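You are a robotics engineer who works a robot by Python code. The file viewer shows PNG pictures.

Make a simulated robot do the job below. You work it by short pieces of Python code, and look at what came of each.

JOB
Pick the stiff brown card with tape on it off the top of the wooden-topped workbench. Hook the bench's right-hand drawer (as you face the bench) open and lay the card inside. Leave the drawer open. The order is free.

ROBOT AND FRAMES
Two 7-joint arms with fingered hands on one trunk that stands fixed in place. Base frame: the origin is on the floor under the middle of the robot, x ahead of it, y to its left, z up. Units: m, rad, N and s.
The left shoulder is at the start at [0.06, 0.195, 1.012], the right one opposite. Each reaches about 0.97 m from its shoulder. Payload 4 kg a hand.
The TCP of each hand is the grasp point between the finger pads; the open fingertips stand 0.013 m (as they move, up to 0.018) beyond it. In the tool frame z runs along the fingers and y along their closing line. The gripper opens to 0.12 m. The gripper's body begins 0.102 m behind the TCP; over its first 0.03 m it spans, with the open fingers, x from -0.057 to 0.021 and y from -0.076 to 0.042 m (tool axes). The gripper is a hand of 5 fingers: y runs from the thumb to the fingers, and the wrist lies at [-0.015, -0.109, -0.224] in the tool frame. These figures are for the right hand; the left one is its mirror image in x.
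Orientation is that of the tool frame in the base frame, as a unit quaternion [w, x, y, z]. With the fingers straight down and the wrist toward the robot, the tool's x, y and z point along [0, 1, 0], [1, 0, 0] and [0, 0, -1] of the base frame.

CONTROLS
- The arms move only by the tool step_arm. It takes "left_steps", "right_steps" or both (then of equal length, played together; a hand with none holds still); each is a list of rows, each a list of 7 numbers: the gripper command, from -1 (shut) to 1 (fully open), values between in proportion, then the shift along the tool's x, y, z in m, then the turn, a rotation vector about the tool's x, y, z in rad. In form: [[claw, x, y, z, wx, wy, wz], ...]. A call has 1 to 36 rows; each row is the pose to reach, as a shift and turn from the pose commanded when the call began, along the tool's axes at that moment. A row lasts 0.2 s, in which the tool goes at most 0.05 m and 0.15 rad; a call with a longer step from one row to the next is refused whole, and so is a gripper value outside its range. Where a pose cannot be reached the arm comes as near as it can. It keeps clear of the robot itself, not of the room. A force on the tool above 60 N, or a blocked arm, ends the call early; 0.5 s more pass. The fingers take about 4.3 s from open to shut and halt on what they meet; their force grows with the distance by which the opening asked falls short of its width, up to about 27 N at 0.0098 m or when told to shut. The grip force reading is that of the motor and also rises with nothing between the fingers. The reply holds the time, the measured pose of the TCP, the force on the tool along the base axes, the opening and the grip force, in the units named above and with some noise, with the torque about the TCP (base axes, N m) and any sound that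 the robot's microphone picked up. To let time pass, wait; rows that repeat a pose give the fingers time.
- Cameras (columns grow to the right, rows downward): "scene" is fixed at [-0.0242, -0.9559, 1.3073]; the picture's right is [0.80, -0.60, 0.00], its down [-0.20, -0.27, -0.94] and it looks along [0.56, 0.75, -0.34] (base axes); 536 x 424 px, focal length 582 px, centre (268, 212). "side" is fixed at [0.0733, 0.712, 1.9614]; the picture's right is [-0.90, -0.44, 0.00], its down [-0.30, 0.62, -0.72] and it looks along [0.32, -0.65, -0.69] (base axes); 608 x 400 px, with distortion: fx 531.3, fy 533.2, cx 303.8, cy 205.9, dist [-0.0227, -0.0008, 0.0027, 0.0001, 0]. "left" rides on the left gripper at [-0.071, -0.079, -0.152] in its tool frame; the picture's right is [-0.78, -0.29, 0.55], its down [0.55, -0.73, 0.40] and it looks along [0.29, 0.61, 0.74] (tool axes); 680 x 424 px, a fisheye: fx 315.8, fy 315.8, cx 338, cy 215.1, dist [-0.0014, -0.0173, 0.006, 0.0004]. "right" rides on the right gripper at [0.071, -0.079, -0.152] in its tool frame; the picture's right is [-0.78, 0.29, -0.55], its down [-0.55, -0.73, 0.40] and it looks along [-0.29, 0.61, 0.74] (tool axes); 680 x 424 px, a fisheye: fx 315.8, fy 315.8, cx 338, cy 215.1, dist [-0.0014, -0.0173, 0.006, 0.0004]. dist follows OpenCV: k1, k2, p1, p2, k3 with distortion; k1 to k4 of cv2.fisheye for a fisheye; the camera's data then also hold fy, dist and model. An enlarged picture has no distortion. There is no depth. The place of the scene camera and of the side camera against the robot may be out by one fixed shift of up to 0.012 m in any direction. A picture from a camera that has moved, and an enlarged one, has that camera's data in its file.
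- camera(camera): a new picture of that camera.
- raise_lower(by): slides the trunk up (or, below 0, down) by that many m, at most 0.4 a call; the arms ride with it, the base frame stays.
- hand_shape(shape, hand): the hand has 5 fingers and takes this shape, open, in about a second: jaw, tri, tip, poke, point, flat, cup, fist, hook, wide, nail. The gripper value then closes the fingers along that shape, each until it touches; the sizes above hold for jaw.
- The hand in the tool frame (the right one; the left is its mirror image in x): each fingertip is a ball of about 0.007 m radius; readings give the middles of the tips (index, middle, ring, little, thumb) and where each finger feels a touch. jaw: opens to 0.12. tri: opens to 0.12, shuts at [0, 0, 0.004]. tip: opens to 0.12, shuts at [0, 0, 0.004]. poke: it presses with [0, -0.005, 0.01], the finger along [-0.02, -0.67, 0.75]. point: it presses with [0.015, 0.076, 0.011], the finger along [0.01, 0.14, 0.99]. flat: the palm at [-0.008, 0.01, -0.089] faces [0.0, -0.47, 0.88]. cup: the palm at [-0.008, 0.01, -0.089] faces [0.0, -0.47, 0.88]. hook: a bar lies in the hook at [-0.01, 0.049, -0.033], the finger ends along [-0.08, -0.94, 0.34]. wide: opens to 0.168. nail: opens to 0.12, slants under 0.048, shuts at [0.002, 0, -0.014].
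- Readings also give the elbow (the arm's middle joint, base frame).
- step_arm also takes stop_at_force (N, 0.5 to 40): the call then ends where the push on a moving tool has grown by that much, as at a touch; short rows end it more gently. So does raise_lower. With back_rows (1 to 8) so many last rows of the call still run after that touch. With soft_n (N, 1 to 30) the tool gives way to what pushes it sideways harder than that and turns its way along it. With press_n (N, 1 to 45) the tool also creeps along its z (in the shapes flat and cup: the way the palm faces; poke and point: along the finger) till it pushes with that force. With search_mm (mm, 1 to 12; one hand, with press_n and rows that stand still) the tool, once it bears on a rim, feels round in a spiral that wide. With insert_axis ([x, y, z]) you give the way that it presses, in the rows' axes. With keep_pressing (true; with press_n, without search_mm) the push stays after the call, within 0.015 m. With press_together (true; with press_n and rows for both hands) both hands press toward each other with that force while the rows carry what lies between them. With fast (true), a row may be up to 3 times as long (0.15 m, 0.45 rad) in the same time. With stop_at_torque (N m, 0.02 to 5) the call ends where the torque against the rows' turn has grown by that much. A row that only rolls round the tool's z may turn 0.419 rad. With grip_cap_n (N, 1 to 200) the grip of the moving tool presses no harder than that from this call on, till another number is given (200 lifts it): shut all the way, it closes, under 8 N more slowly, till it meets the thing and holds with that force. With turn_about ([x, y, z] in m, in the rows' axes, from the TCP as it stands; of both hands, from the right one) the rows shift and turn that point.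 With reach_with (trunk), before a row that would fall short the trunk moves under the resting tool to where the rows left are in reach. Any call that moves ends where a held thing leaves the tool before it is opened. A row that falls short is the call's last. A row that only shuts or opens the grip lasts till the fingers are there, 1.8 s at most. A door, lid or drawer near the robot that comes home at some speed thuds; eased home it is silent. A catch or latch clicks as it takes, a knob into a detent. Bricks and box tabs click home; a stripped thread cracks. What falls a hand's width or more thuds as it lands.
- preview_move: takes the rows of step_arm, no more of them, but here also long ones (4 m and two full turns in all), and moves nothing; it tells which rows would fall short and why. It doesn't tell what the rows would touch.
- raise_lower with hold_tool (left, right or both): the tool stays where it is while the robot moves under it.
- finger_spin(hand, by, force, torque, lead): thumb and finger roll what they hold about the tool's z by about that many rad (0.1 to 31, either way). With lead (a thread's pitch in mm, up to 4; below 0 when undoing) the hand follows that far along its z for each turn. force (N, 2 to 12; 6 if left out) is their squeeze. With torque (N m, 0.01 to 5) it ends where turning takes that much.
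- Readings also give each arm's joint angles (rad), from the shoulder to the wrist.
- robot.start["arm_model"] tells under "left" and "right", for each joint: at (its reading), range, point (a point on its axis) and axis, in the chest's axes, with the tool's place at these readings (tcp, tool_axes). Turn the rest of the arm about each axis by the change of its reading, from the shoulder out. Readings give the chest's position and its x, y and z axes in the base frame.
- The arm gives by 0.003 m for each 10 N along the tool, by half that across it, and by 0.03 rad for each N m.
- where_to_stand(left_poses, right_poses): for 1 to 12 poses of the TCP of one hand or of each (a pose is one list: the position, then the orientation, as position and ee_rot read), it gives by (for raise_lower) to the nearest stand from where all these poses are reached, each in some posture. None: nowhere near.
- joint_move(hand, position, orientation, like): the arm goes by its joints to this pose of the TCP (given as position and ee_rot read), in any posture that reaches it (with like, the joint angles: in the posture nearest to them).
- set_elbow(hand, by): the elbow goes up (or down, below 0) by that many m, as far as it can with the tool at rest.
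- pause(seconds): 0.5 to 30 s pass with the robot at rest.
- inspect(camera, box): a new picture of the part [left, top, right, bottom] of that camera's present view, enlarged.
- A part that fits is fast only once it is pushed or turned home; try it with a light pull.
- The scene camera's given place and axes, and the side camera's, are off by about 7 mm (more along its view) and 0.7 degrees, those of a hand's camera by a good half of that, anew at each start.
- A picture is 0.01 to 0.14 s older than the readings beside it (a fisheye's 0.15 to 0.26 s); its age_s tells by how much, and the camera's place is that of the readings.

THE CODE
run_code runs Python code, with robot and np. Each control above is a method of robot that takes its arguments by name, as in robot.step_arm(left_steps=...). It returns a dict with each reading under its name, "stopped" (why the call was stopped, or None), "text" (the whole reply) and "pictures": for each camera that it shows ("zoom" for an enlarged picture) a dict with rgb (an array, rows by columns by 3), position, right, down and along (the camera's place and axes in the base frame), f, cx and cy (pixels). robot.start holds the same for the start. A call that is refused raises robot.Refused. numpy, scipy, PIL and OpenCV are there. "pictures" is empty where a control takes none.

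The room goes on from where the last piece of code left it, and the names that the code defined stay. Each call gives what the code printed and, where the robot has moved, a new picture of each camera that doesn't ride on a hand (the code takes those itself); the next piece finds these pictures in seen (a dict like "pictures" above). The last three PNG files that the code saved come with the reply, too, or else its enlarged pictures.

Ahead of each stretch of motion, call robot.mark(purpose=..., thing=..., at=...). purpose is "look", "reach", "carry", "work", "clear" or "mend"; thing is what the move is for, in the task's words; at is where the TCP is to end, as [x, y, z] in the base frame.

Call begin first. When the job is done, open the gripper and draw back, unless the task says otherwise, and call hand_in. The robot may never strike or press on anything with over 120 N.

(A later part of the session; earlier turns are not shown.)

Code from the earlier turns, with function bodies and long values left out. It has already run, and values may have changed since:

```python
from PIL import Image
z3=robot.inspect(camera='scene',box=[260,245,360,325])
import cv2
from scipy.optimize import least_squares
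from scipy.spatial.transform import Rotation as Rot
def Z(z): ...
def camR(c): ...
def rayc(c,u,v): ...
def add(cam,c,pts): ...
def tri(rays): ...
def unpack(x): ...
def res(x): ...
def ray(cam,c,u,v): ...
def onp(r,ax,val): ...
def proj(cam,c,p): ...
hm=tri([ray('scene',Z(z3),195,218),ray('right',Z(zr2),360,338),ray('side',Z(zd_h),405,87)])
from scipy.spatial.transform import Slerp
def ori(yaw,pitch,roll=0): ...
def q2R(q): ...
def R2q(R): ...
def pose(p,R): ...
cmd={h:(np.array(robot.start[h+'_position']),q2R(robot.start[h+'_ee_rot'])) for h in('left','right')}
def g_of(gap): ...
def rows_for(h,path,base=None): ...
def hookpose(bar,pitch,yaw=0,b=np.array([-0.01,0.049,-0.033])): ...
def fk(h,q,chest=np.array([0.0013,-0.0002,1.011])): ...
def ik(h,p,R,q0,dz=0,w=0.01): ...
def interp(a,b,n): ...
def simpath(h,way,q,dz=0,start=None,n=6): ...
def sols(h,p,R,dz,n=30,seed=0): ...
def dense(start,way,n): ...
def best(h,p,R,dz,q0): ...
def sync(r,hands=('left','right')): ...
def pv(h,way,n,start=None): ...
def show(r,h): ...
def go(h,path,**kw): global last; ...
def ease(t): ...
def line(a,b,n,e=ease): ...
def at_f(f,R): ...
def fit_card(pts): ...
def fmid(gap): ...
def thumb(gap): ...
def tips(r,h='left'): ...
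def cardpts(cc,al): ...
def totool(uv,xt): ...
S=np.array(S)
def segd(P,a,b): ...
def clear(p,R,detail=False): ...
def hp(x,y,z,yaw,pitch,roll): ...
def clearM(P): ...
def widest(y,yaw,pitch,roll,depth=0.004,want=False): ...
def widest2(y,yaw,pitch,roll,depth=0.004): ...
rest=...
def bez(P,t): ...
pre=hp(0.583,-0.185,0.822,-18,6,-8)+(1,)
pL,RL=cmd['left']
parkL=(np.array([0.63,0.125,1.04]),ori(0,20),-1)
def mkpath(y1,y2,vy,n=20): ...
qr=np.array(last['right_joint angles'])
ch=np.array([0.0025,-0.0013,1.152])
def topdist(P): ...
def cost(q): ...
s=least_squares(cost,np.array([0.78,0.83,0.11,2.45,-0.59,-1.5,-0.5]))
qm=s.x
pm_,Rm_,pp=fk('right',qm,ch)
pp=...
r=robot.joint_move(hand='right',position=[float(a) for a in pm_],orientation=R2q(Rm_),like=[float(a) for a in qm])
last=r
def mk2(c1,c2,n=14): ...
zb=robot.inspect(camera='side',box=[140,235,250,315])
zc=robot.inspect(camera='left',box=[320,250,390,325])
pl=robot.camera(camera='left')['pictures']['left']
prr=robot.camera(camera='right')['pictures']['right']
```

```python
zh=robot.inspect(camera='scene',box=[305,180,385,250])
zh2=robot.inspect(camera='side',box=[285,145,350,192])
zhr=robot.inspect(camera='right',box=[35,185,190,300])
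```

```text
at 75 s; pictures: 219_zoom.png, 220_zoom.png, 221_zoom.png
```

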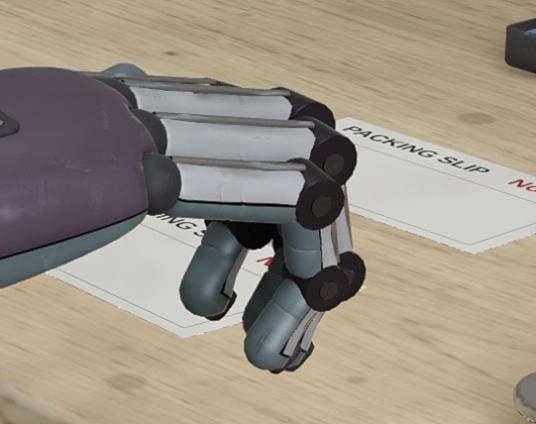

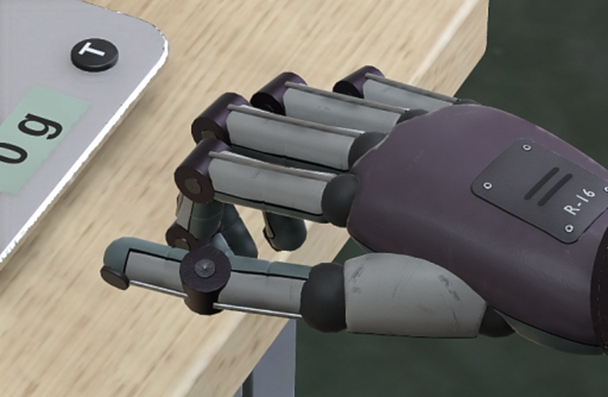

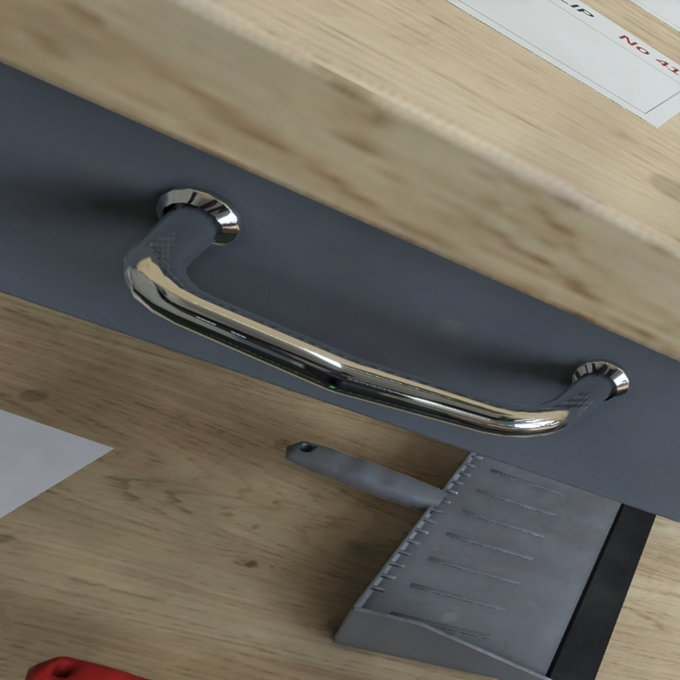

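```python
prm,Rrm=np.array(last['right_position']),q2R(last['right_ee_rot'])
def totool(cam,z,uv,xt):
    o,d=ray(cam,Z(z),*uv); return onp((Rrm.inv().apply(o-prm-[0,0,0.0015]),Rrm.inv().apply(d)),0,xt)
for nm,uv,xt in (('iTip',(205,295),0.0072),('lTip',(268,346),-0.0459),('lDIP',(328,290),-0.054),('lPIP',(322,206),-0.054),('rPIP',(334,163),-0.036),('rDIP',(345,275),-0.036)):
    print(nm,totool('scene',zh,uv,xt))
for nm,uv,xt in (('tTip',(122,258),0.0563),('iPIP',(193,185),0.0155),('mPIP',(209,138),-0.002),('rPIP',(266,110),-0.02),('iDIP',(182,243),0.015)):
    print(nm,totool('side',zh2,uv,xt))
for nm,a,b in (('baseL',(181,131),(199,215)),('baseR',(409,251),(601,380)),('mid',(197,217),(338,374))):
    print(nm,tri([ray('scene',Z(z3),*a),ray('right',Z(zhr),*b)]),onp(ray('right',Z(zhr),*b),2,0.8005),onp(ray('right',Z(zhr),*b),2,0.8025))
for uv in ((152,277),(180,305),(500,420),(548,420)): print(onp(ray('right',Z(zhr),*uv),2,0.8025))
print('slip aBR',onp(ray('right',Z(zhr),657,127),0,0.6661),'under edge',onp(ray('right',Z(zhr),340,211),0,0.598),onp(ray('right',Z(zhr),2,63),0,0.598))
d1=ray('right',Z(zhr),345,356)[1];d2=ray('right',Z(zhr),332,392)[1]; print('bar dia',np.linalg.norm(d1-d2)*np.linalg.norm(hm-Z(zhr)['position']))
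```

```text
iTip [ 0.0072  0.0364 -0.0189]
lTip [-0.0459  0.0255 -0.0355]
lDIP [-0.054   0.0439 -0.041 ]
lPIP [-0.054   0.0547 -0.0609]
rPIP [-0.036   0.0704 -0.0533]
rDIP [-0.036   0.0563 -0.0254]
tTip [ 0.0563  0.0695 -0.0405]
iPIP [ 0.0155  0.0708 -0.0426]
mPIP [-0.002   0.0785 -0.044 ]
rPIP [-0.02    0.0725 -0.0539]
iDIP [ 0.015   0.0586 -0.0173]
baseL [ 0.6552 -0.1091  0.7967] [ 0.6471 -0.112   0.8005] [ 0.6448 -0.1132  0.8025]
baseR [ 0.6542 -0.2395  0.7978] [ 0.6473 -0.2391  0.8005] [ 0.645  -0.239   0.8025]
mid [ 0.61   -0.1745  0.7998] [ 0.6064 -0.1747  0.8005] [ 0.6045 -0.1753  0.8025]
[ 0.6145 -0.1241  0.8025]
[ 0.6085 -0.1347  0.8025]
[ 0.6092 -0.2186  0.8025]
[ 0.6165 -0.231   0.8025]
slip aBR [ 0.6661 -0.2074  0.899 ] under edge [ 0.598  -0.1611  0.8613] [ 0.598  -0.0965  0.8608]
bar dia 0.01094976155647818
at 75 s; pictures: none, as the robot has not moved
```

```python
F={'i':[(0.0072,0.0367,-0.0167),(0.0075,0.056,-0.022),(0.008,0.069,-0.047),(0.010,0.031,-0.088)],
   'm':[(-0.0102,0.041,-0.009),(-0.010,0.062,-0.016),(-0.010,0.078,-0.046),(-0.009,0.037,-0.087)],
   'r':[(-0.0279,0.0349,-0.0149),(-0.028,0.056,-0.024),(-0.028,0.071,-0.053),(-0.028,0.033,-0.091)],
   'l':[(-0.0459,0.0253,-0.033),(-0.046,0.044,-0.039),(-0.046,0.055,-0.061),(-0.046,0.026,-0.098)],
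   't':[(0.0563,0.0664,-0.0474),(0.056,0.048,-0.060),(0.050,0.020,-0.08),(0.02,-0.02,-0.115)]}
S=[];SR=[];SN=[]
for k,v in F.items():
    v=np.array(v); rr_=[0.0062,0.0068,0.008,0.009]
    for j in range(3):
        for t in np.linspace(0,1,6)[:-1]:
            S.append(v[j]*(1-t)+v[j+1]*t); SR.append(rr_[j]*(1-t)+rr_[j+1]*t+(0.001 if k=='t' else 0)); SN.append(k+str(j))
S=np.array(S);SR=np.array(SR);SN=np.array(SN)
zb_=0.7995; yh=-0.177
HP=np.array([[0.654,yh+0.064,zb_],[0.626,yh+0.058,zb_],[0.617,yh+0.046,zb_],[0.6105,yh,zb_],[0.617,yh-0.046,zb_],[0.626,yh-0.058,zb_],[0.654,yh-0.064,zb_]])
def dists(Q):
    dh=np.min([segd(Q,HP[i],HP[i+1]) for i in range(len(HP)-1)],0)-0.0055
    df=0.654-Q[:,0]
    dx=0.598-Q[:,0]; dz=np.maximum(0.863-Q[:,2],Q[:,2]-0.9)
    return dh,df,np.where((dx>0)&(dz>0),np.hypot(dx,dz),np.maximum(dx,dz))
def clearM(P):
    Q=P.reshape(-1,3); dh,df,dt=dists(Q)
    return (np.minimum(np.minimum(dh,df),dt)-np.tile(SR,len(Q)//len(SR))).reshape(P.shape[:-1]).min(-1)
def clear(p,R):
    return {n:(float(round((d-SR).min()*1000,1)),str(SN[(d-SR).argmin()])) for n,d in zip(('bar','face','top'),dists(p+R.apply(S)))}
xs=np.arange(0.598,0.648,0.001); zs=np.arange(0.793,0.828,0.001); ps=np.array([-4,0,4,8,12,16,20])
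OFF=np.stack(np.meshgrid(xs,[0],zs,indexing='ij'),-1)[:,0]
def entry(y,yaw,roll):
    out=[]
    for pt_ in ps:
        p0,R=hp(0,y,0,yaw,pt_,roll); G=clearM((p0+R.apply(S))[None,None]+OFF[:,:,None])
        hi=zs>0.811
        over=G[xs<=0.637][:,hi].max(1).min()
        ins=xs>0.628
        down=G[ins][:,(zs>=0.797)&(zs<=0.812)].max(0).min()
        out.append((over*1000,down*1000))
    return np.array(out).T.round(1)
for y in (-0.168,-0.185):
  for yaw in (-10,-20,-28):
    for roll in (0,-8,-15):
        e=entry(y,yaw,roll); print(y,yaw,roll,e[0],e[1])
```

```text
-0.168 -10 0 [-2.  -1.7 -1.2 -0.9 -2.4 -3.4 -3.7] [-1.7 -0.9 -0.8 -0.7 -0.7 -0.1 -1.6]
-0.168 -10 -8 [-0.   0.   0.4 -0.9 -2.2 -3.3 -3.7] [-2.5 -1.1 -0.8 -0.4 -0.2 -0.1 -1.2]
-0.168 -10 -15 [ 2.5  1.6 -0.  -1.5 -2.8 -3.4 -4.2] [-4.7 -3.1 -1.7 -0.6 -0.3  0.1 -0.8]
-0.168 -20 0 [ 1.1  1.  -0.5 -1.6 -2.7 -3.4 -3.7] [-1.1 -0.2  0.  -0.   0.2  0.2 -1.6]
-0.168 -20 -8 [ 2.4  2.1  0.6 -0.7 -2.1 -3.2 -3.7] [-0.7 -0.1  0.2  0.5  0.6  0.6 -1.2]
-0.168 -20 -15 [ 3.   1.6 -0.1 -1.6 -2.9 -3.4 -4.2] [-2.5 -0.9  0.2  0.3  0.6  0.9 -0.6]
-0.168 -28 0 [ 1.9  0.5 -0.9 -1.8 -2.7 -3.4 -3.7] [-1.2 -0.   0.4  0.5  0.7  0.2 -1.6]
-0.168 -28 -8 [ 2.9  1.6  0.4 -0.6 -2.  -3.2 -3.7] [-1.1  0.3  0.6  0.6  0.7  0.6 -1.2]
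-0.168 -28 -15 [ 2.9  1.3 -0.3 -1.7 -3.  -3.4 -4.2] [-1.6 -0.5  0.7  1.   1.1 -0.  -1.3]
-0.185 -10 0 [ 0.1  0.5 -0.1 -1.4 -2.7 -3.4 -3.7] [-1.7 -1.2 -0.9 -0.6 -0.5 -0.4 -1.6]
-0.185 -10 -8 [ 1.1  1.5  1.  -0.2 -1.7 -3.  -3.7] [-1.2 -0.9 -0.8 -0.6 -0.3 -0.1 -1.2]
-0.185 -10 -15 [ 3.1  2.2  0.9 -0.9 -2.4 -3.4 -4.2] [-3.4 -1.4 -0.6 -0.3  0.1  0.3 -0.7]
-0.185 -20 0 [ 2.   0.6 -0.8 -1.8 -2.7 -3.4 -3.7] [-1.  -0.2 -0.   0.3  0.2  0.2 -1.6]
-0.185 -20 -8 [ 3.2  1.8  0.4 -0.2 -1.5 -2.8 -3.7] [-1.  -0.   0.1  0.4  0.5  0.6 -1.2]
-0.185 -20 -15 [ 3.1  2.1  0.7 -1.  -2.4 -3.4 -4.2] [-1.7 -0.6 -0.3 -0.   0.4  1.  -0.7]
-0.185 -28 0 [ 1.6  0.1 -0.9 -1.8 -2.7 -3.4 -3.7] [-1.9 -1.2  0.4  0.4  0.5  0.1 -1.6]
-0.185 -28 -8 [ 2.8  1.6  0.4 -0.2 -1.6 -2.8 -3.7] [-3.2 -1.5 -0.3  0.8  0.3 -0.5 -1.5]
-0.185 -28 -15 [ 3.1  2.1  0.3 -1.2 -2.6 -3.4 -4.2] [-3.9 -2.7 -1.4 -1.2 -0.7 -1.  -2.3]
at 75 s; pictures: none, as the robot has not moved
```

```python
YW,RL_,YY=-18,-10,-0.184
for x in np.arange(0.60,0.645,0.005):
    row=[]
    for pt_ in (0,4,8,12):
        p0,R=hp(x,YY,0,YW,pt_,RL_); zz=np.arange(0.806,0.83,0.0005); g=clearM((p0+R.apply(S))[None]+np.outer(zz,[0,0,1])[:,None]); ok=zz[g>0]
        row.append('%d: z %.4f c %.1f [%s]'%(pt_,zz[g.argmax()],g.max()*1000,'%.4f-%.4f'%(ok.min(),ok.max()) if len(ok) else ''))
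    print('%.3f'%x,row)
for z in (0.812,0.808,0.804,0.80,0.796):
    row=[]
    for pt_ in (4,8,12,16):
        p0,R=hp(0,YY,z,YW,pt_,RL_); xx=np.arange(0.63,0.65,0.0005); g=clearM((p0+R.apply(S))[None]+np.outer(xx,[1,0,0])[:,None])
        row.append('%d: x %.4f c %.1f'%(pt_,xx[g.argmax()],g.max()*1000))
    print(z,row)
pre=hp(0.598,YY,0.817,YW,1,RL_)+(1,)
rest=[hp(0.636,YY,0.817,YW,1,RL_)+(1,),hp(0.641,YY,0.797,YW,13,RL_)+(1,),hp(0.52,YY,0.795,-16,22,RL_)+(1,),hp(0.37,YY,0.795,-14,22,RL_)+(1,)]
pr_=mk2([0.51,-0.31,0.86],[0.52,-0.23,0.775],15); rr_=pr_+dense(pre,rest,[1,1,4,10])
ll=line((pL,RL,-1),parkL,14); ll+= [parkL]*(len(rr_)-len(ll))
print([clear(p,R) for p,R,g in pr_[-4:]],robot.preview_move(right_steps=rows_for('right',rr_),left_steps=rows_for('left',ll))['text'].split('\n')[0])
```

```text
0.600 ['0: z 0.8275 c 11.9 [0.8060-0.8295]', '4: z 0.8260 c 11.5 [0.8060-0.8295]', '8: z 0.8240 c 11.3 [0.8060-0.8295]', '12: z 0.8220 c 10.7 [0.8060-0.8295]']
0.605 ['0: z 0.8280 c 9.0 [0.8135-0.8295]', '4: z 0.8260 c 8.5 [0.8105-0.8295]', '8: z 0.8240 c 7.8 [0.8105-0.8295]', '12: z 0.8220 c 7.1 [0.8100-0.8295]']
0.610 ['0: z 0.8275 c 6.6 [0.8205-0.8295]', '4: z 0.8260 c 6.0 [0.8195-0.8295]', '8: z 0.8240 c 4.8 [0.8180-0.8295]', '12: z 0.8220 c 3.8 [0.8170-0.8270]']
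0.615 ['0: z 0.8265 c 4.6 [0.8220-0.8295]', '4: z 0.8250 c 3.5 [0.8215-0.8290]', '8: z 0.8230 c 2.6 [0.8205-0.8260]', '12: z 0.8205 c 1.0 [0.8200-0.8220]']
0.620 ['0: z 0.8250 c 3.4 [0.8215-0.8290]', '4: z 0.8230 c 2.0 [0.8210-0.8255]', '8: z 0.8210 c 0.7 [0.8205-0.8220]', '12: z 0.8185 c -1.1 []']
0.625 ['0: z 0.8225 c 3.1 [0.8185-0.8260]', '4: z 0.8200 c 1.3 [0.8185-0.8220]', '8: z 0.8180 c -0.1 []', '12: z 0.8160 c -1.1 []']
0.630 ['0: z 0.8200 c 2.6 [0.8175-0.8225]', '4: z 0.8185 c 1.1 [0.8170-0.8195]', '8: z 0.8170 c 0.1 [0.8165-0.8170]', '12: z 0.8155 c -0.6 []']
0.635 ['0: z 0.8190 c 3.2 [0.8150-0.8220]', '4: z 0.8175 c 2.1 [0.8150-0.8195]', '8: z 0.8160 c 1.1 [0.8150-0.8170]', '12: z 0.8145 c 0.3 [0.8145-0.8145]']
0.640 ['0: z 0.8195 c 2.5 [0.8060-0.8220]', '4: z 0.8165 c 2.9 [0.8060-0.8195]', '8: z 0.8140 c 3.0 [0.8075-0.8170]', '12: z 0.8125 c 2.1 [0.8085-0.8145]']
0.645 ['0: z 0.8220 c 0.2 [0.8215-0.8220]', '4: z 0.8190 c 0.2 [0.8190-0.8195]', '8: z 0.8165 c 0.5 [0.8160-0.8170]', '12: z 0.8140 c 0.7 [0.8130-0.8145]']
0.812 ['4: x 0.6400 c 1.7', '8: x 0.6405 c 2.2', '12: x 0.6415 c 2.8', '16: x 0.6390 c 0.8']
0.808 ['4: x 0.6405 c 1.0', '8: x 0.6410 c 1.1', '12: x 0.6415 c 1.3', '16: x 0.6425 c 1.8']
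0.804 ['4: x 0.6415 c 0.8', '8: x 0.6415 c 0.9', '12: x 0.6420 c 1.3', '16: x 0.6425 c 1.3']
0.8 ['4: x 0.6425 c 0.3', '8: x 0.6420 c 0.6', '12: x 0.6425 c 0.7', '16: x 0.6425 c 1.1']
0.796 ['4: x 0.6430 c 0.2', '8: x 0.6425 c 0.3', '12: x 0.6425 c 0.6', '16: x 0.6425 c 0.8']
[{'bar': (39.4, 'i0'), 'face': (80.6, 'm0'), 'top': (31.8, 'm1')}, {'bar': (26.8, 'i0'), 'face': (70.7, 'm0'), 'top': (27.7, 'm1')}, {'bar': (16.1, 'i0'), 'face': (60.9, 'm0'), 'top': (24.6, 'm1')}, {'bar': (8.0, 'i0'), 'face': (52.1, 'm0'), 'top': (21.5, 'm1')}] every row is in reach
at 75 s; pictures: scene, side
```

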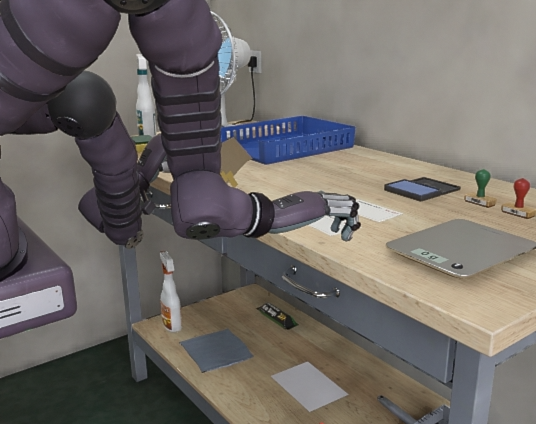

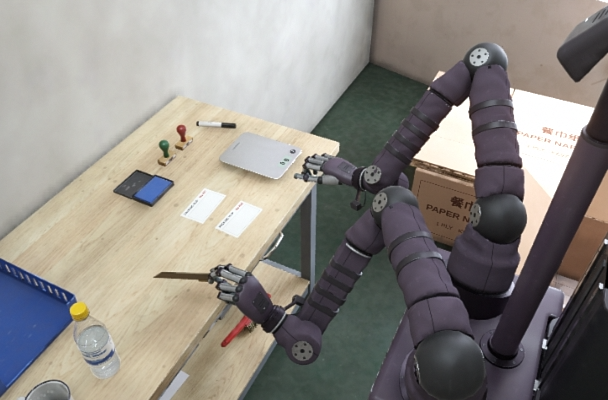

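```python
pre=hp(0.598,YY,0.8265,YW,1,RL_)+(1,)
pr_=mk2([0.51,-0.31,0.86],[0.52,-0.23,0.785],16)
ll=line((pL,RL,-1),parkL,16)
robot.mark(purpose='reach',thing="handle of the bench's right-hand drawer",at=[float(a) for a in hp(0.642,YY,0.796,YW,15,RL_)[0]])
r=robot.step_arm(right_steps=rows_for('right',pr_),left_steps=rows_for('left',ll),grip_cap_n=15); last=r
print(r['text'])
if r['stopped']: sync(r)
else: cmd['right']=pre[:2]; cmd['left']=parkL[:2]
print(cmd['right'][0],(cmd['right'][1].inv()*q2R(r['right_ee_rot'])).as_rotvec()); tips(r,'right')
zh=robot.inspect(camera='scene',box=[250,225,350,315])
zb=robot.inspect(camera='side',box=[130,215,250,315])
zhr=robot.inspect(camera='right',box=[270,130,480,310])
```

```text
time_s: 78.4
left_position: [0.6287, 0.1221, 1.0401]
left_ee_rot: [0.408, 0.579, 0.576, 0.407]
left_wrist_force: [-1.1, 0.2, -1.5]
left_ft_torque: [0.02, -0.03, 0.0]
left_finger_gap: 0.0
left_finger_force: 15.2
left_shape: tri
left_fingertips: [[-0.0098, 0.0072, 0.0069], [0.0097, -0.0033, 0.0023], [0.0237, -0.0064, -0.0778], [0.0378, -0.0068, -0.0828], [-0.001, 0.0008, 0.0032]]
left_touch: [[-0.0074, 0.0052, 0.0055], -, -, -, [0.0001, 0.0012, 0.0038]]
left_joint angles: [-1.121, 1.545, -0.939, 2.197, 0.773, -1.47, 0.628]
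left_elbow: [0.2435, -0.0948, 1.2416]
right_position: [0.604, -0.1834, 0.7808]
right_ee_rot: [0.6, 0.539, 0.468, 0.362]
right_wrist_force: [-1.0, -0.1, -0.3]
right_ft_torque: [-0.04, 0.03, 0.01]
right_finger_gap: 0.0399
right_finger_force: 0.1
right_shape: hook
right_fingertips: [[0.0072, 0.0367, -0.0167], [-0.0102, 0.041, -0.009], [-0.0279, 0.0349, -0.0149], [-0.0459, 0.0253, -0.033], [0.0563, 0.0664, -0.0474]]
right_joint angles: [0.99, 1.895, 0.553, 1.717, -1.417, -1.815, -1.326]
right_elbow: [0.2579, -0.3903, 0.9282]
left joints allow a turn about the tool's z of: [3.316, -6.283]
right joints allow a turn about the tool's z of: [0.524, -2.443]
trunk travel left (down, up): [-0.574, 0.016]
chest position: [0.002, -0.002, 1.1524]
chest axes: [[1.0, 0.0, -0.0017], [0.0, 1.0, 0.001], [0.0017, -0.001, 1.0]]
[ 0.6045 -0.1842  0.7807] [0.0005 0.0044 0.0023]
tips [array([ 0.5928, -0.1657,  0.816 ]), array([ 0.5952, -0.1837,  0.8231]), array([ 0.5839, -0.1995,  0.8202]), array([ 0.5606, -0.2123,  0.8142]), array([ 0.5805, -0.1055,  0.8374])] 
touch []
at 78 s; pictures: scene, side, 225_zoom.png, 226_zoom.png, 227_zoom.png
```

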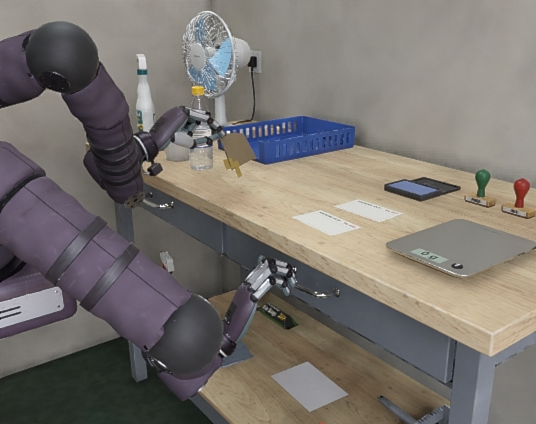

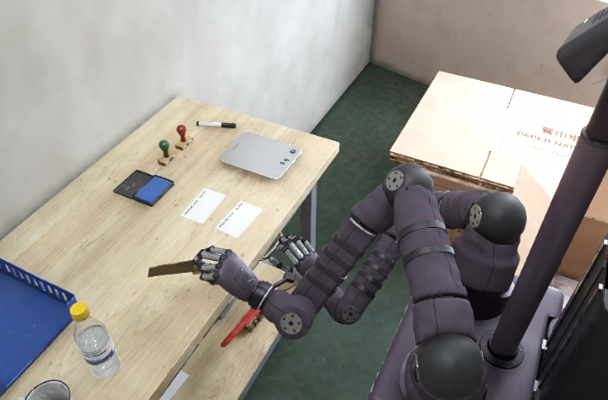

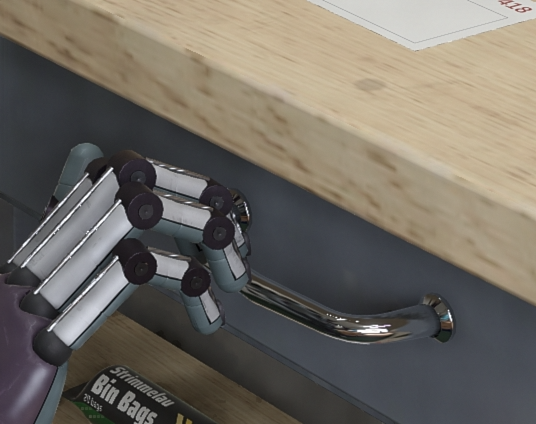

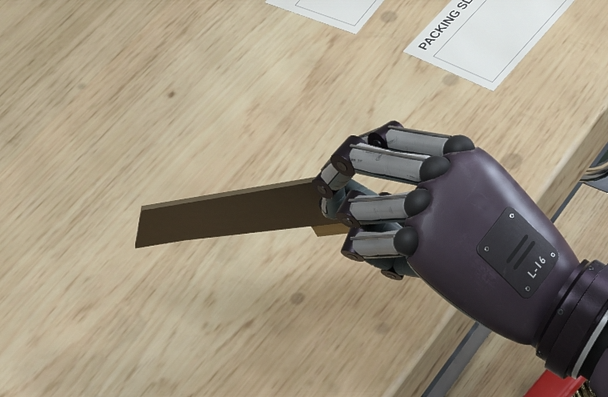

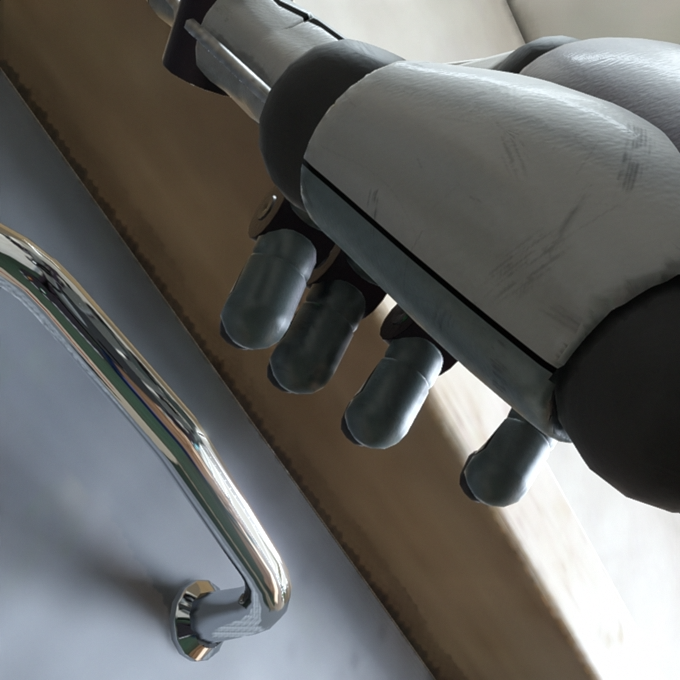

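```python
prm,Rrm=np.array(r['right_position']),q2R(r['right_ee_rot'])
for i,a,b in ((2,(230,275),(378,414)),(3,(206,316),(497,474))):
    w=prm+Rrm.apply(r['right_fingertips'][i]); t=tri([ray('scene',Z(zh),*a),ray('right',Z(zhr),*b)])
    print(w,t,t-w,proj('scene',Z(zh),w),proj('right',Z(zhr),w))
print([proj('right',Z(zhr),prm+Rrm.apply(t)) for t in r['right_fingertips'][:2]],'seen (252,317),(300,362)')
print('mid',tri([ray('scene',Z(z3),197,217),ray('right',Z(zhr),186,445)]),'baseR',tri([ray('scene',Z(z3),409,251),ray('right',Z(zhr),195,620)]))
im=Z(zh)['rgb'].copy()
for k,v in F.items():
    for t in v[:3]:
        uv=proj('scene',Z(zh),prm+Rrm.apply(np.array(t)+[-0.008,0,0]*np.array(t!=v[0]))+[0,0,0.002]); cv2.circle(im,(int(uv[0]),int(uv[1])),3,(255,0,0),-1)
for t in HP:
    uv=proj('scene',Z(zh),t+[0,0,0.002]); cv2.circle(im,(int(uv[0]),int(uv[1])),3,(0,255,0),-1)
Image.fromarray(im).resize((1072,848),Image.LANCZOS).save('s.png')
```

```text
[ 0.5839 -0.1995  0.8202] [ 0.5844 -0.1951  0.8219] [0.0005 0.0044 0.0017] [237.4213 285.09  ] [387.1691 429.149 ]
[ 0.5606 -0.2123  0.8142] [ 0.5615 -0.2091  0.8163] [0.0009 0.0033 0.0021] [211.3336 327.5904] [505.6857 485.7259]
[array([270.1839, 330.6282]), array([314.8499, 373.3853])] seen (252,317),(300,362)
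mid [ 0.6127 -0.1755  0.7985] baseR [ 0.6566 -0.2395  0.7982]
at 78 s; pictures: s.png
```

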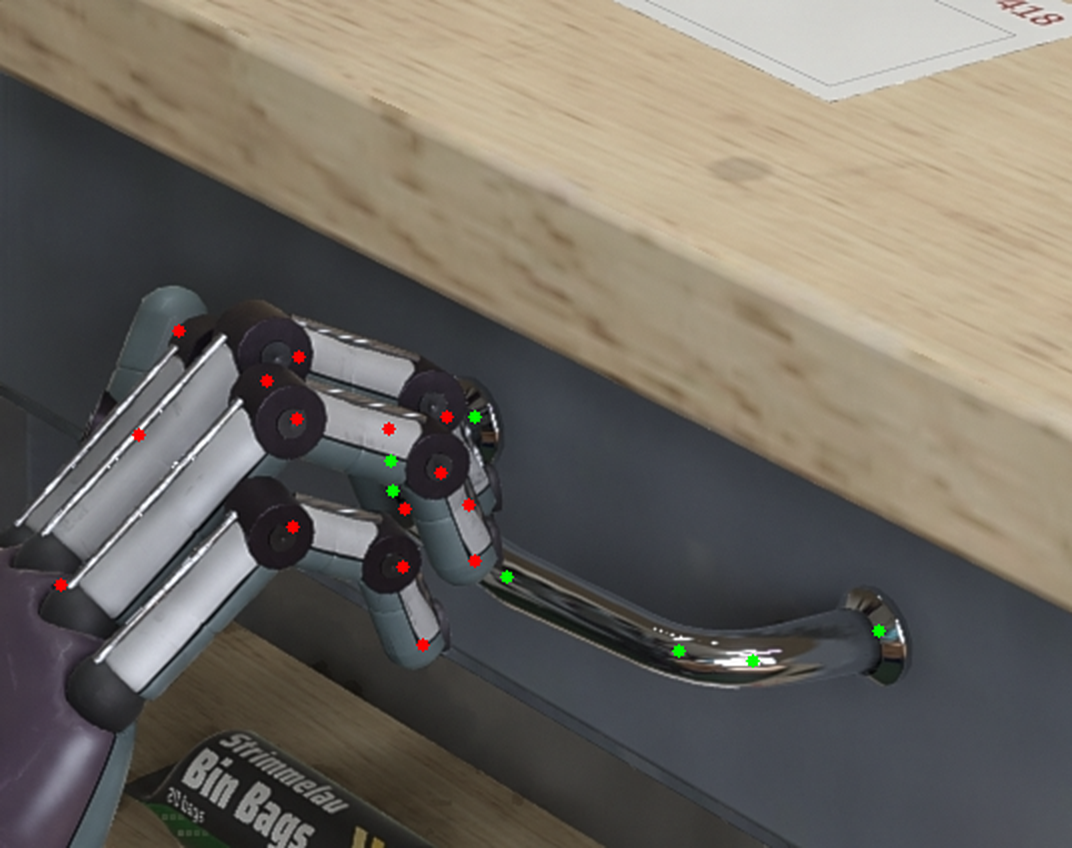

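```python
sh=np.array([0.001,-0.002,-0.0015])
K=[(0.606,0.827,0),(0.614,0.8265,0),(0.620,0.825,0),(0.625,0.8225,0),(0.630,0.820,0.5),(0.635,0.818,2),(0.639,0.8155,6),(0.641,0.811,10),(0.642,0.806,13),(0.6425,0.801,14),(0.6425,0.796,15)]
path=[]
for x,z,pt_ in K:
    p,R=hp(x,YY,z,YW,pt_,RL_); path.append((p+sh,R,1))
entry_path=path
r=go('right',path,stop_at_force=8,grip_cap_n=200)
tips(r,'right'); print(r['left_fingertips'],r.get('left_touch'),r['left_finger_force'])
zh=robot.inspect(camera='scene',box=[260,230,360,320])
zhr=robot.inspect(camera='right',box=[270,130,480,310])
```

```text
stopped: None
time_s: 81.5
right_position: [0.639, -0.1824, 0.7474]
right_ee_rot: [0.532, 0.609, 0.506, 0.301]
right_wrist_force: [-0.4, 0.0, 0.2]
right_ft_torque: [0.01, 0.03, 0.0]
right_finger_gap: 0.0399
right_finger_force: 0.1
right_shape: hook
right_fingertips: [[0.0072, 0.0367, -0.0167], [-0.0102, 0.041, -0.009], [-0.0279, 0.0349, -0.0149], [-0.0459, 0.0253, -0.033], [0.0563, 0.0664, -0.0474]]
right_joint angles: [0.984, 1.913, 0.677, 1.719, -1.175, -1.651, -1.342]
right_elbow: [0.2601, -0.3835, 0.9254]
right joints allow a turn about the tool's z of: [0.873, -2.443]
trunk travel left (down, up): [-0.574, 0.016]
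chest position: [0.0007, -0.0006, 1.1515]
tips [array([ 0.637 , -0.1671,  0.7853]), array([ 0.6399, -0.1857,  0.7905]), array([ 0.6273, -0.2007,  0.7892]), array([ 0.6025, -0.2121,  0.7877]), array([ 0.6331, -0.1083,  0.813 ])] 
touch []
[[-0.0098, 0.0072, 0.0069], [0.0097, -0.0033, 0.0023], [0.0237, -0.0064, -0.0778], [0.0378, -0.0068, -0.0828], [-0.001, 0.0008, 0.0032]] [[-0.007, 0.0047, 0.0057], None, None, None, [-0.0003, 0.0008, 0.004]] 14.7
at 82 s; pictures: scene, side, 230_zoom.png, 231_zoom.png
```

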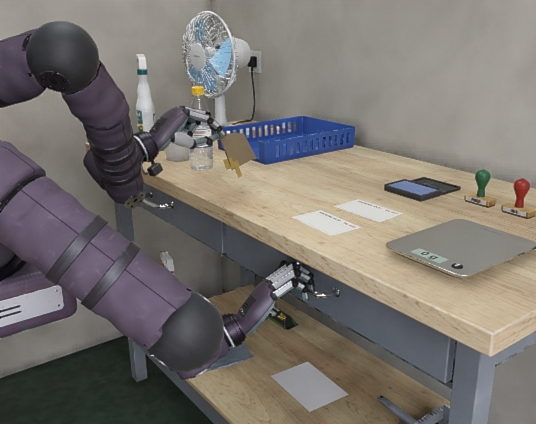

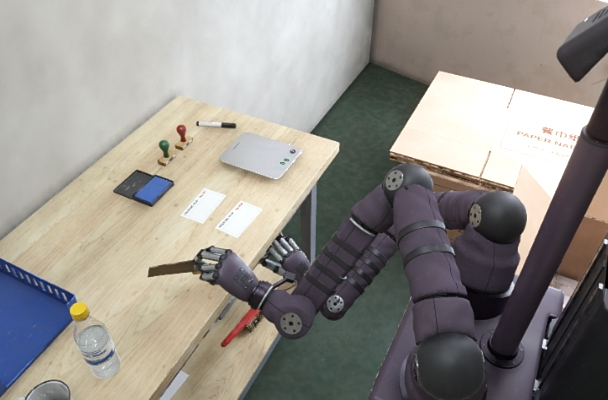

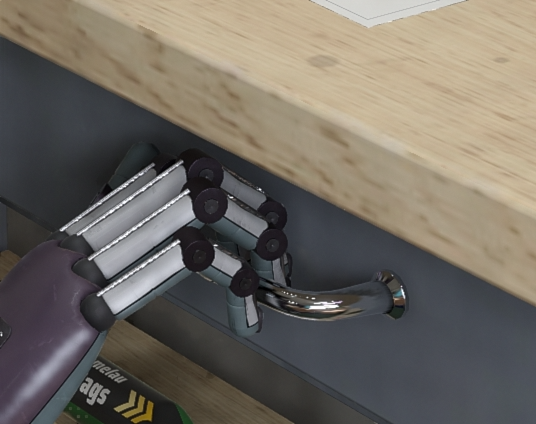

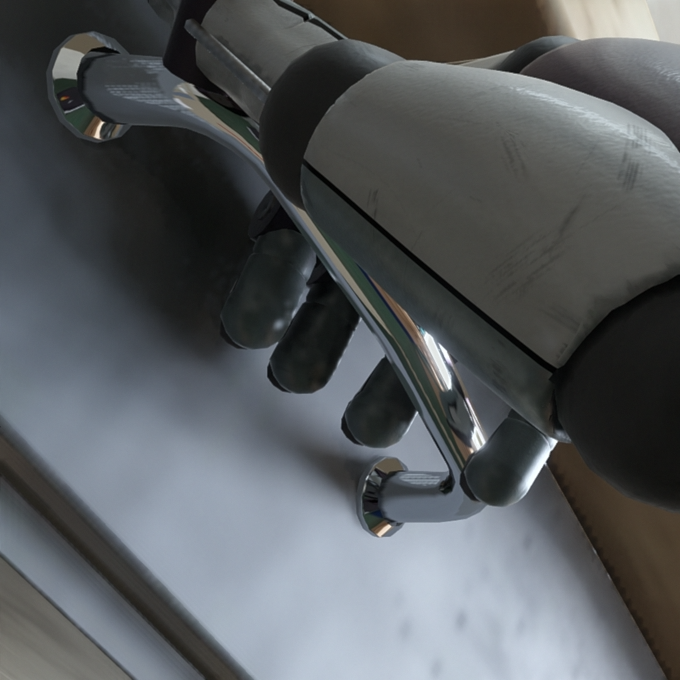

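```python
ph,Rh=cmd['right']
robot.mark(purpose='work',thing="the bench's right-hand drawer",at=[float(ph[0]-0.25),float(ph[1]),float(ph[2])])
r=go('right',[(ph+[-d,0,0],Rh,1) for d in (0.003,0.007,0.012,0.017,0.022,0.027)],stop_at_force=25)
tips(r,'right')
zh=robot.inspect(camera='scene',box=[250,230,350,320])
zhr=robot.inspect(camera='right',box=[270,130,480,310])
```

```text
stopped: None
time_s: 83.4
right_position: [0.614, -0.1823, 0.7478]
right_ee_rot: [0.53, 0.609, 0.509, 0.299]
right_wrist_force: [3.3, 0.0, 2.1]
right_ft_torque: [-0.03, 0.24, 0.05]
right_finger_gap: 0.0396
right_finger_force: 0.0
right_shape: hook
right_fingertips: [[0.0072, 0.0367, -0.0167], [-0.0102, 0.041, -0.009], [-0.0275, 0.0329, -0.0175], [-0.0459, 0.0253, -0.033], [0.0563, 0.0664, -0.0474]]
right_touch: [-, -, [-0.0308, 0.0398, -0.0242], -, -]
right_joint angles: [1.018, 1.894, 0.628, 1.796, -1.192, -1.691, -1.37]
right_elbow: [0.2474, -0.3964, 0.9308]
right joints allow a turn about the tool's z of: [0.698, -2.443]
trunk travel left (down, up): [-0.574, 0.016]
chest position: [0.0007, -0.0006, 1.1515]
tips [array([ 0.6122, -0.1669,  0.7857]), array([ 0.6152, -0.1855,  0.7909]), array([ 0.5998, -0.1995,  0.7884]), array([ 0.5779, -0.212 ,  0.7884]), array([ 0.6084, -0.1081,  0.8133])] 
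touch [array([ 0.5949, -0.1997,  0.7973])]
at 83 s; pictures: scene, side, 234_zoom.png, 235_zoom.png
```

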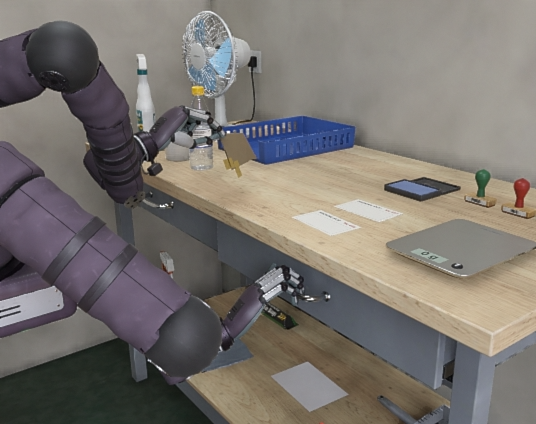

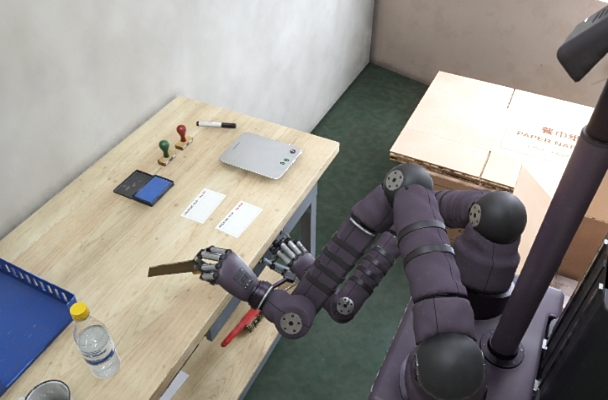

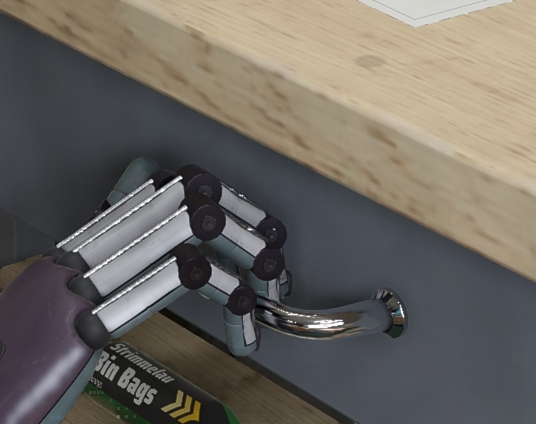

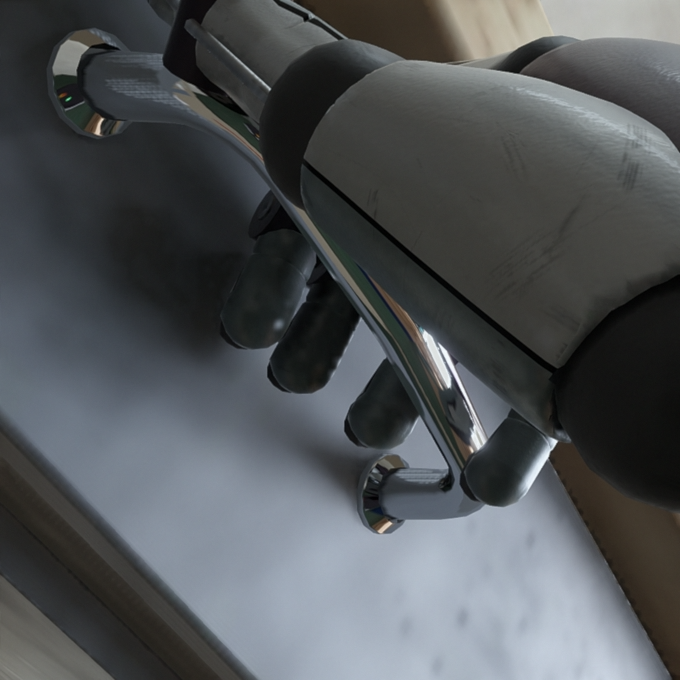

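```python
ph,Rh=cmd['right']
piv=np.array([0.588,-0.199,0.7975]); bt=Rh.inv().apply(piv-ph)
def pullpose(d,dp,dy=0):
    R=Rot.from_euler('z',dy,degrees=True)*Rot.from_euler('y',dp,degrees=True)*Rh
    return (piv+[-d,0,0]-R.apply(bt),R,1)
for D in (0.205,0.225,0.245):
    n=16
    pp=[pullpose(D*ease(i/n),6*ease(i/n)) for i in range(1,n+1)]
    pe,Re,_=pp[-1]
    ex=[(pe+[0.001,0,0.015],Re,1),(pe+[-0.004,0,0.03],Re,1),(pe+[-0.025,-0.02,0.036],Re,1),(pe+[-0.035,-0.06,0.036],Rot.from_euler('z',8,degrees=True)*Re,1),(pe+[-0.04,-0.16,0.036],Rot.from_euler('z',18,degrees=True)*Re,1)]
    print(D,robot.preview_move(right_steps=rows_for('right',pp+ex))['text'].split('\n')[0])
p,R,_=pullpose(-0.027,6); print(clear(p-sh,R))
```

```text
0.205 every row is in reach
0.225 every row is in reach
0.245 every row is in reach
{'bar': (0.7, 'l0'), 'face': (6.3, 'm1'), 'top': (17.9, 'm2')}
at 83 s; pictures: scene, side
```

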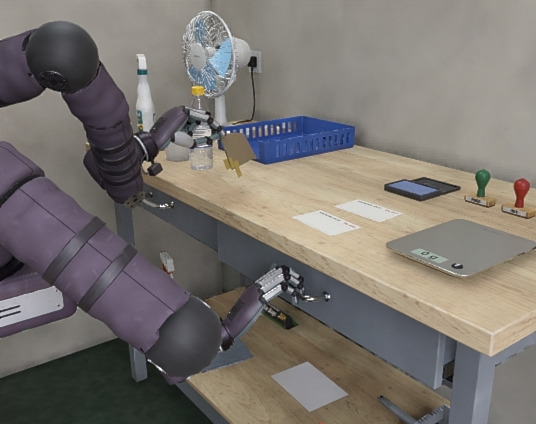

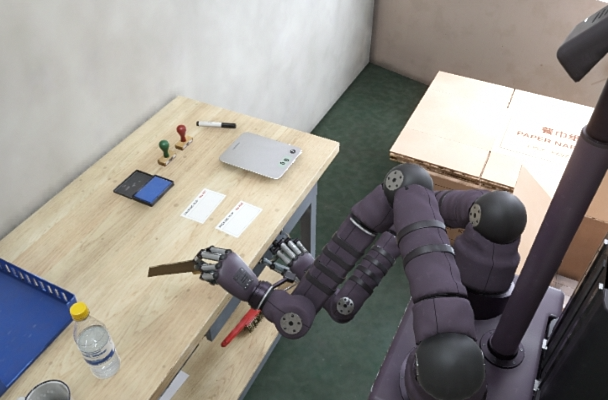

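```python
n=20
pp=[pullpose(0.225*ease(i/n),6*ease(i/n)) for i in range(1,n+1)]
r=go('right',pp)
tips(r,'right'); print(r['left_fingertips'],r.get('left_touch'),r['left_finger_force'])
zb=robot.inspect(camera='side',box=[130,140,450,390])
zhr=robot.inspect(camera='right',box=[270,130,480,310])
```

```text
stopped: None
time_s: 87.8
right_position: [0.3839, -0.1816, 0.7481]
right_ee_rot: [0.501, 0.622, 0.538, 0.27]
right_wrist_force: [3.7, -0.2, 0.9]
right_ft_torque: [-0.01, 0.26, 0.06]
right_finger_gap: 0.0403
right_finger_force: 0.1
right_shape: hook
right_fingertips: [[0.0072, 0.0367, -0.0167], [-0.0102, 0.041, -0.009], [-0.0267, 0.0357, -0.0151], [-0.0459, 0.0253, -0.033], [0.0563, 0.0664, -0.0474]]
right_touch: [-, -, [-0.0299, 0.0392, -0.022], -, -]
right_joint angles: [1.517, 1.883, 0.19, 2.246, -1.641, -1.745, -1.606]
right_elbow: [0.083, -0.4502, 0.9083]
right joints allow a turn about the tool's z of: [0.524, -0.698]
trunk travel left (down, up): [-0.574, 0.016]
chest position: [0.0011, -0.0012, 1.1513]
tips [array([ 0.3859, -0.1663,  0.786 ]), array([ 0.3896, -0.1849,  0.7908]), array([ 0.3776, -0.1988,  0.7915]), array([ 0.3525, -0.2117,  0.7922]), array([ 0.3844, -0.1076,  0.814 ])] 
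touch [array([ 0.372 , -0.1992,  0.7977])]
[[-0.0098, 0.0072, 0.0069], [0.0097, -0.0033, 0.0023], [0.0237, -0.0064, -0.0778], [0.0378, -0.0068, -0.0828], [0.0, 0.0015, 0.0039]] [[-0.0067, 0.0053, 0.0064], None, None, None, [-0.0003, 0.0016, 0.0046]] 15.1
at 88 s; pictures: scene, side, 242_zoom.png, 243_zoom.png
```

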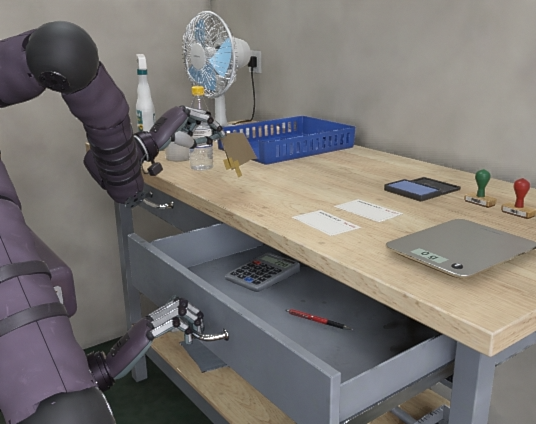

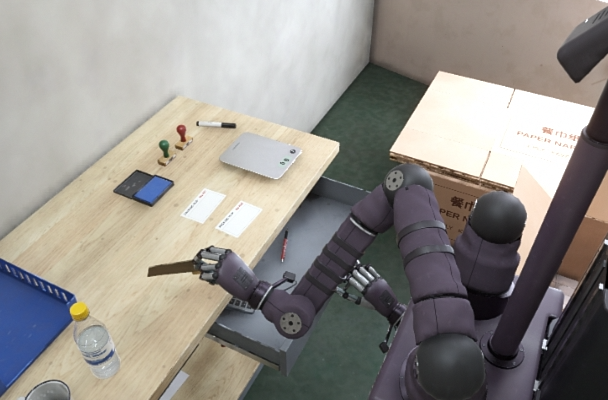

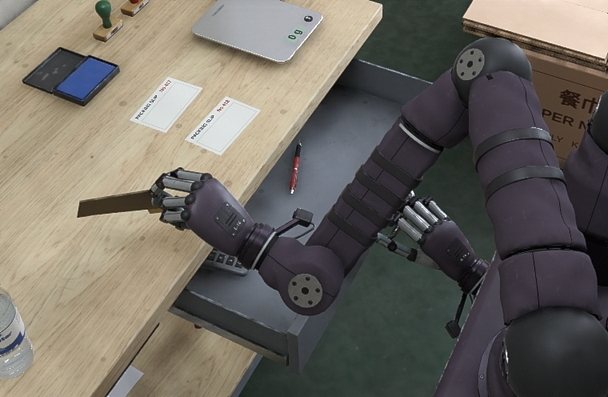

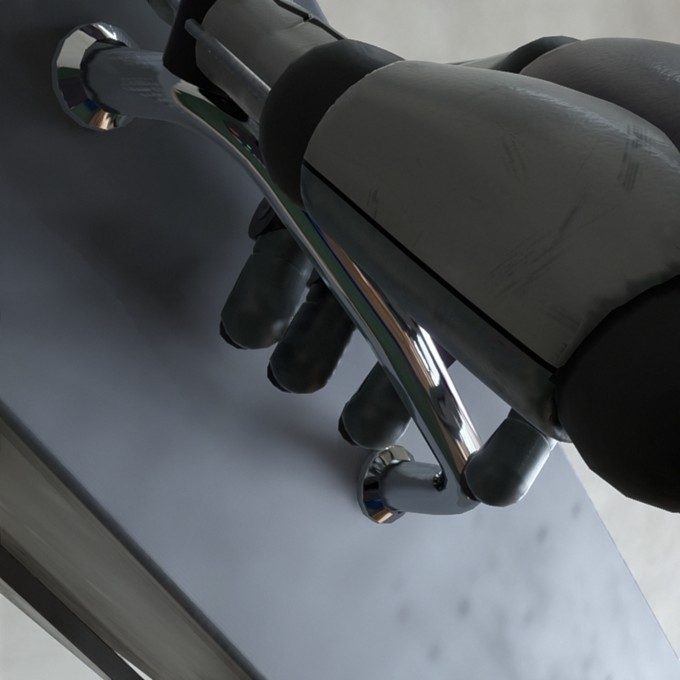

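```python
zs1=robot.inspect(camera='scene',box=[205,230,375,350])
zd1=robot.inspect(camera='side',box=[200,215,340,380])
zs2=robot.inspect(camera='scene',box=[190,105,290,190])
```

```text
at 88 s; pictures: 245_zoom.png, 246_zoom.png, 247_zoom.png
```

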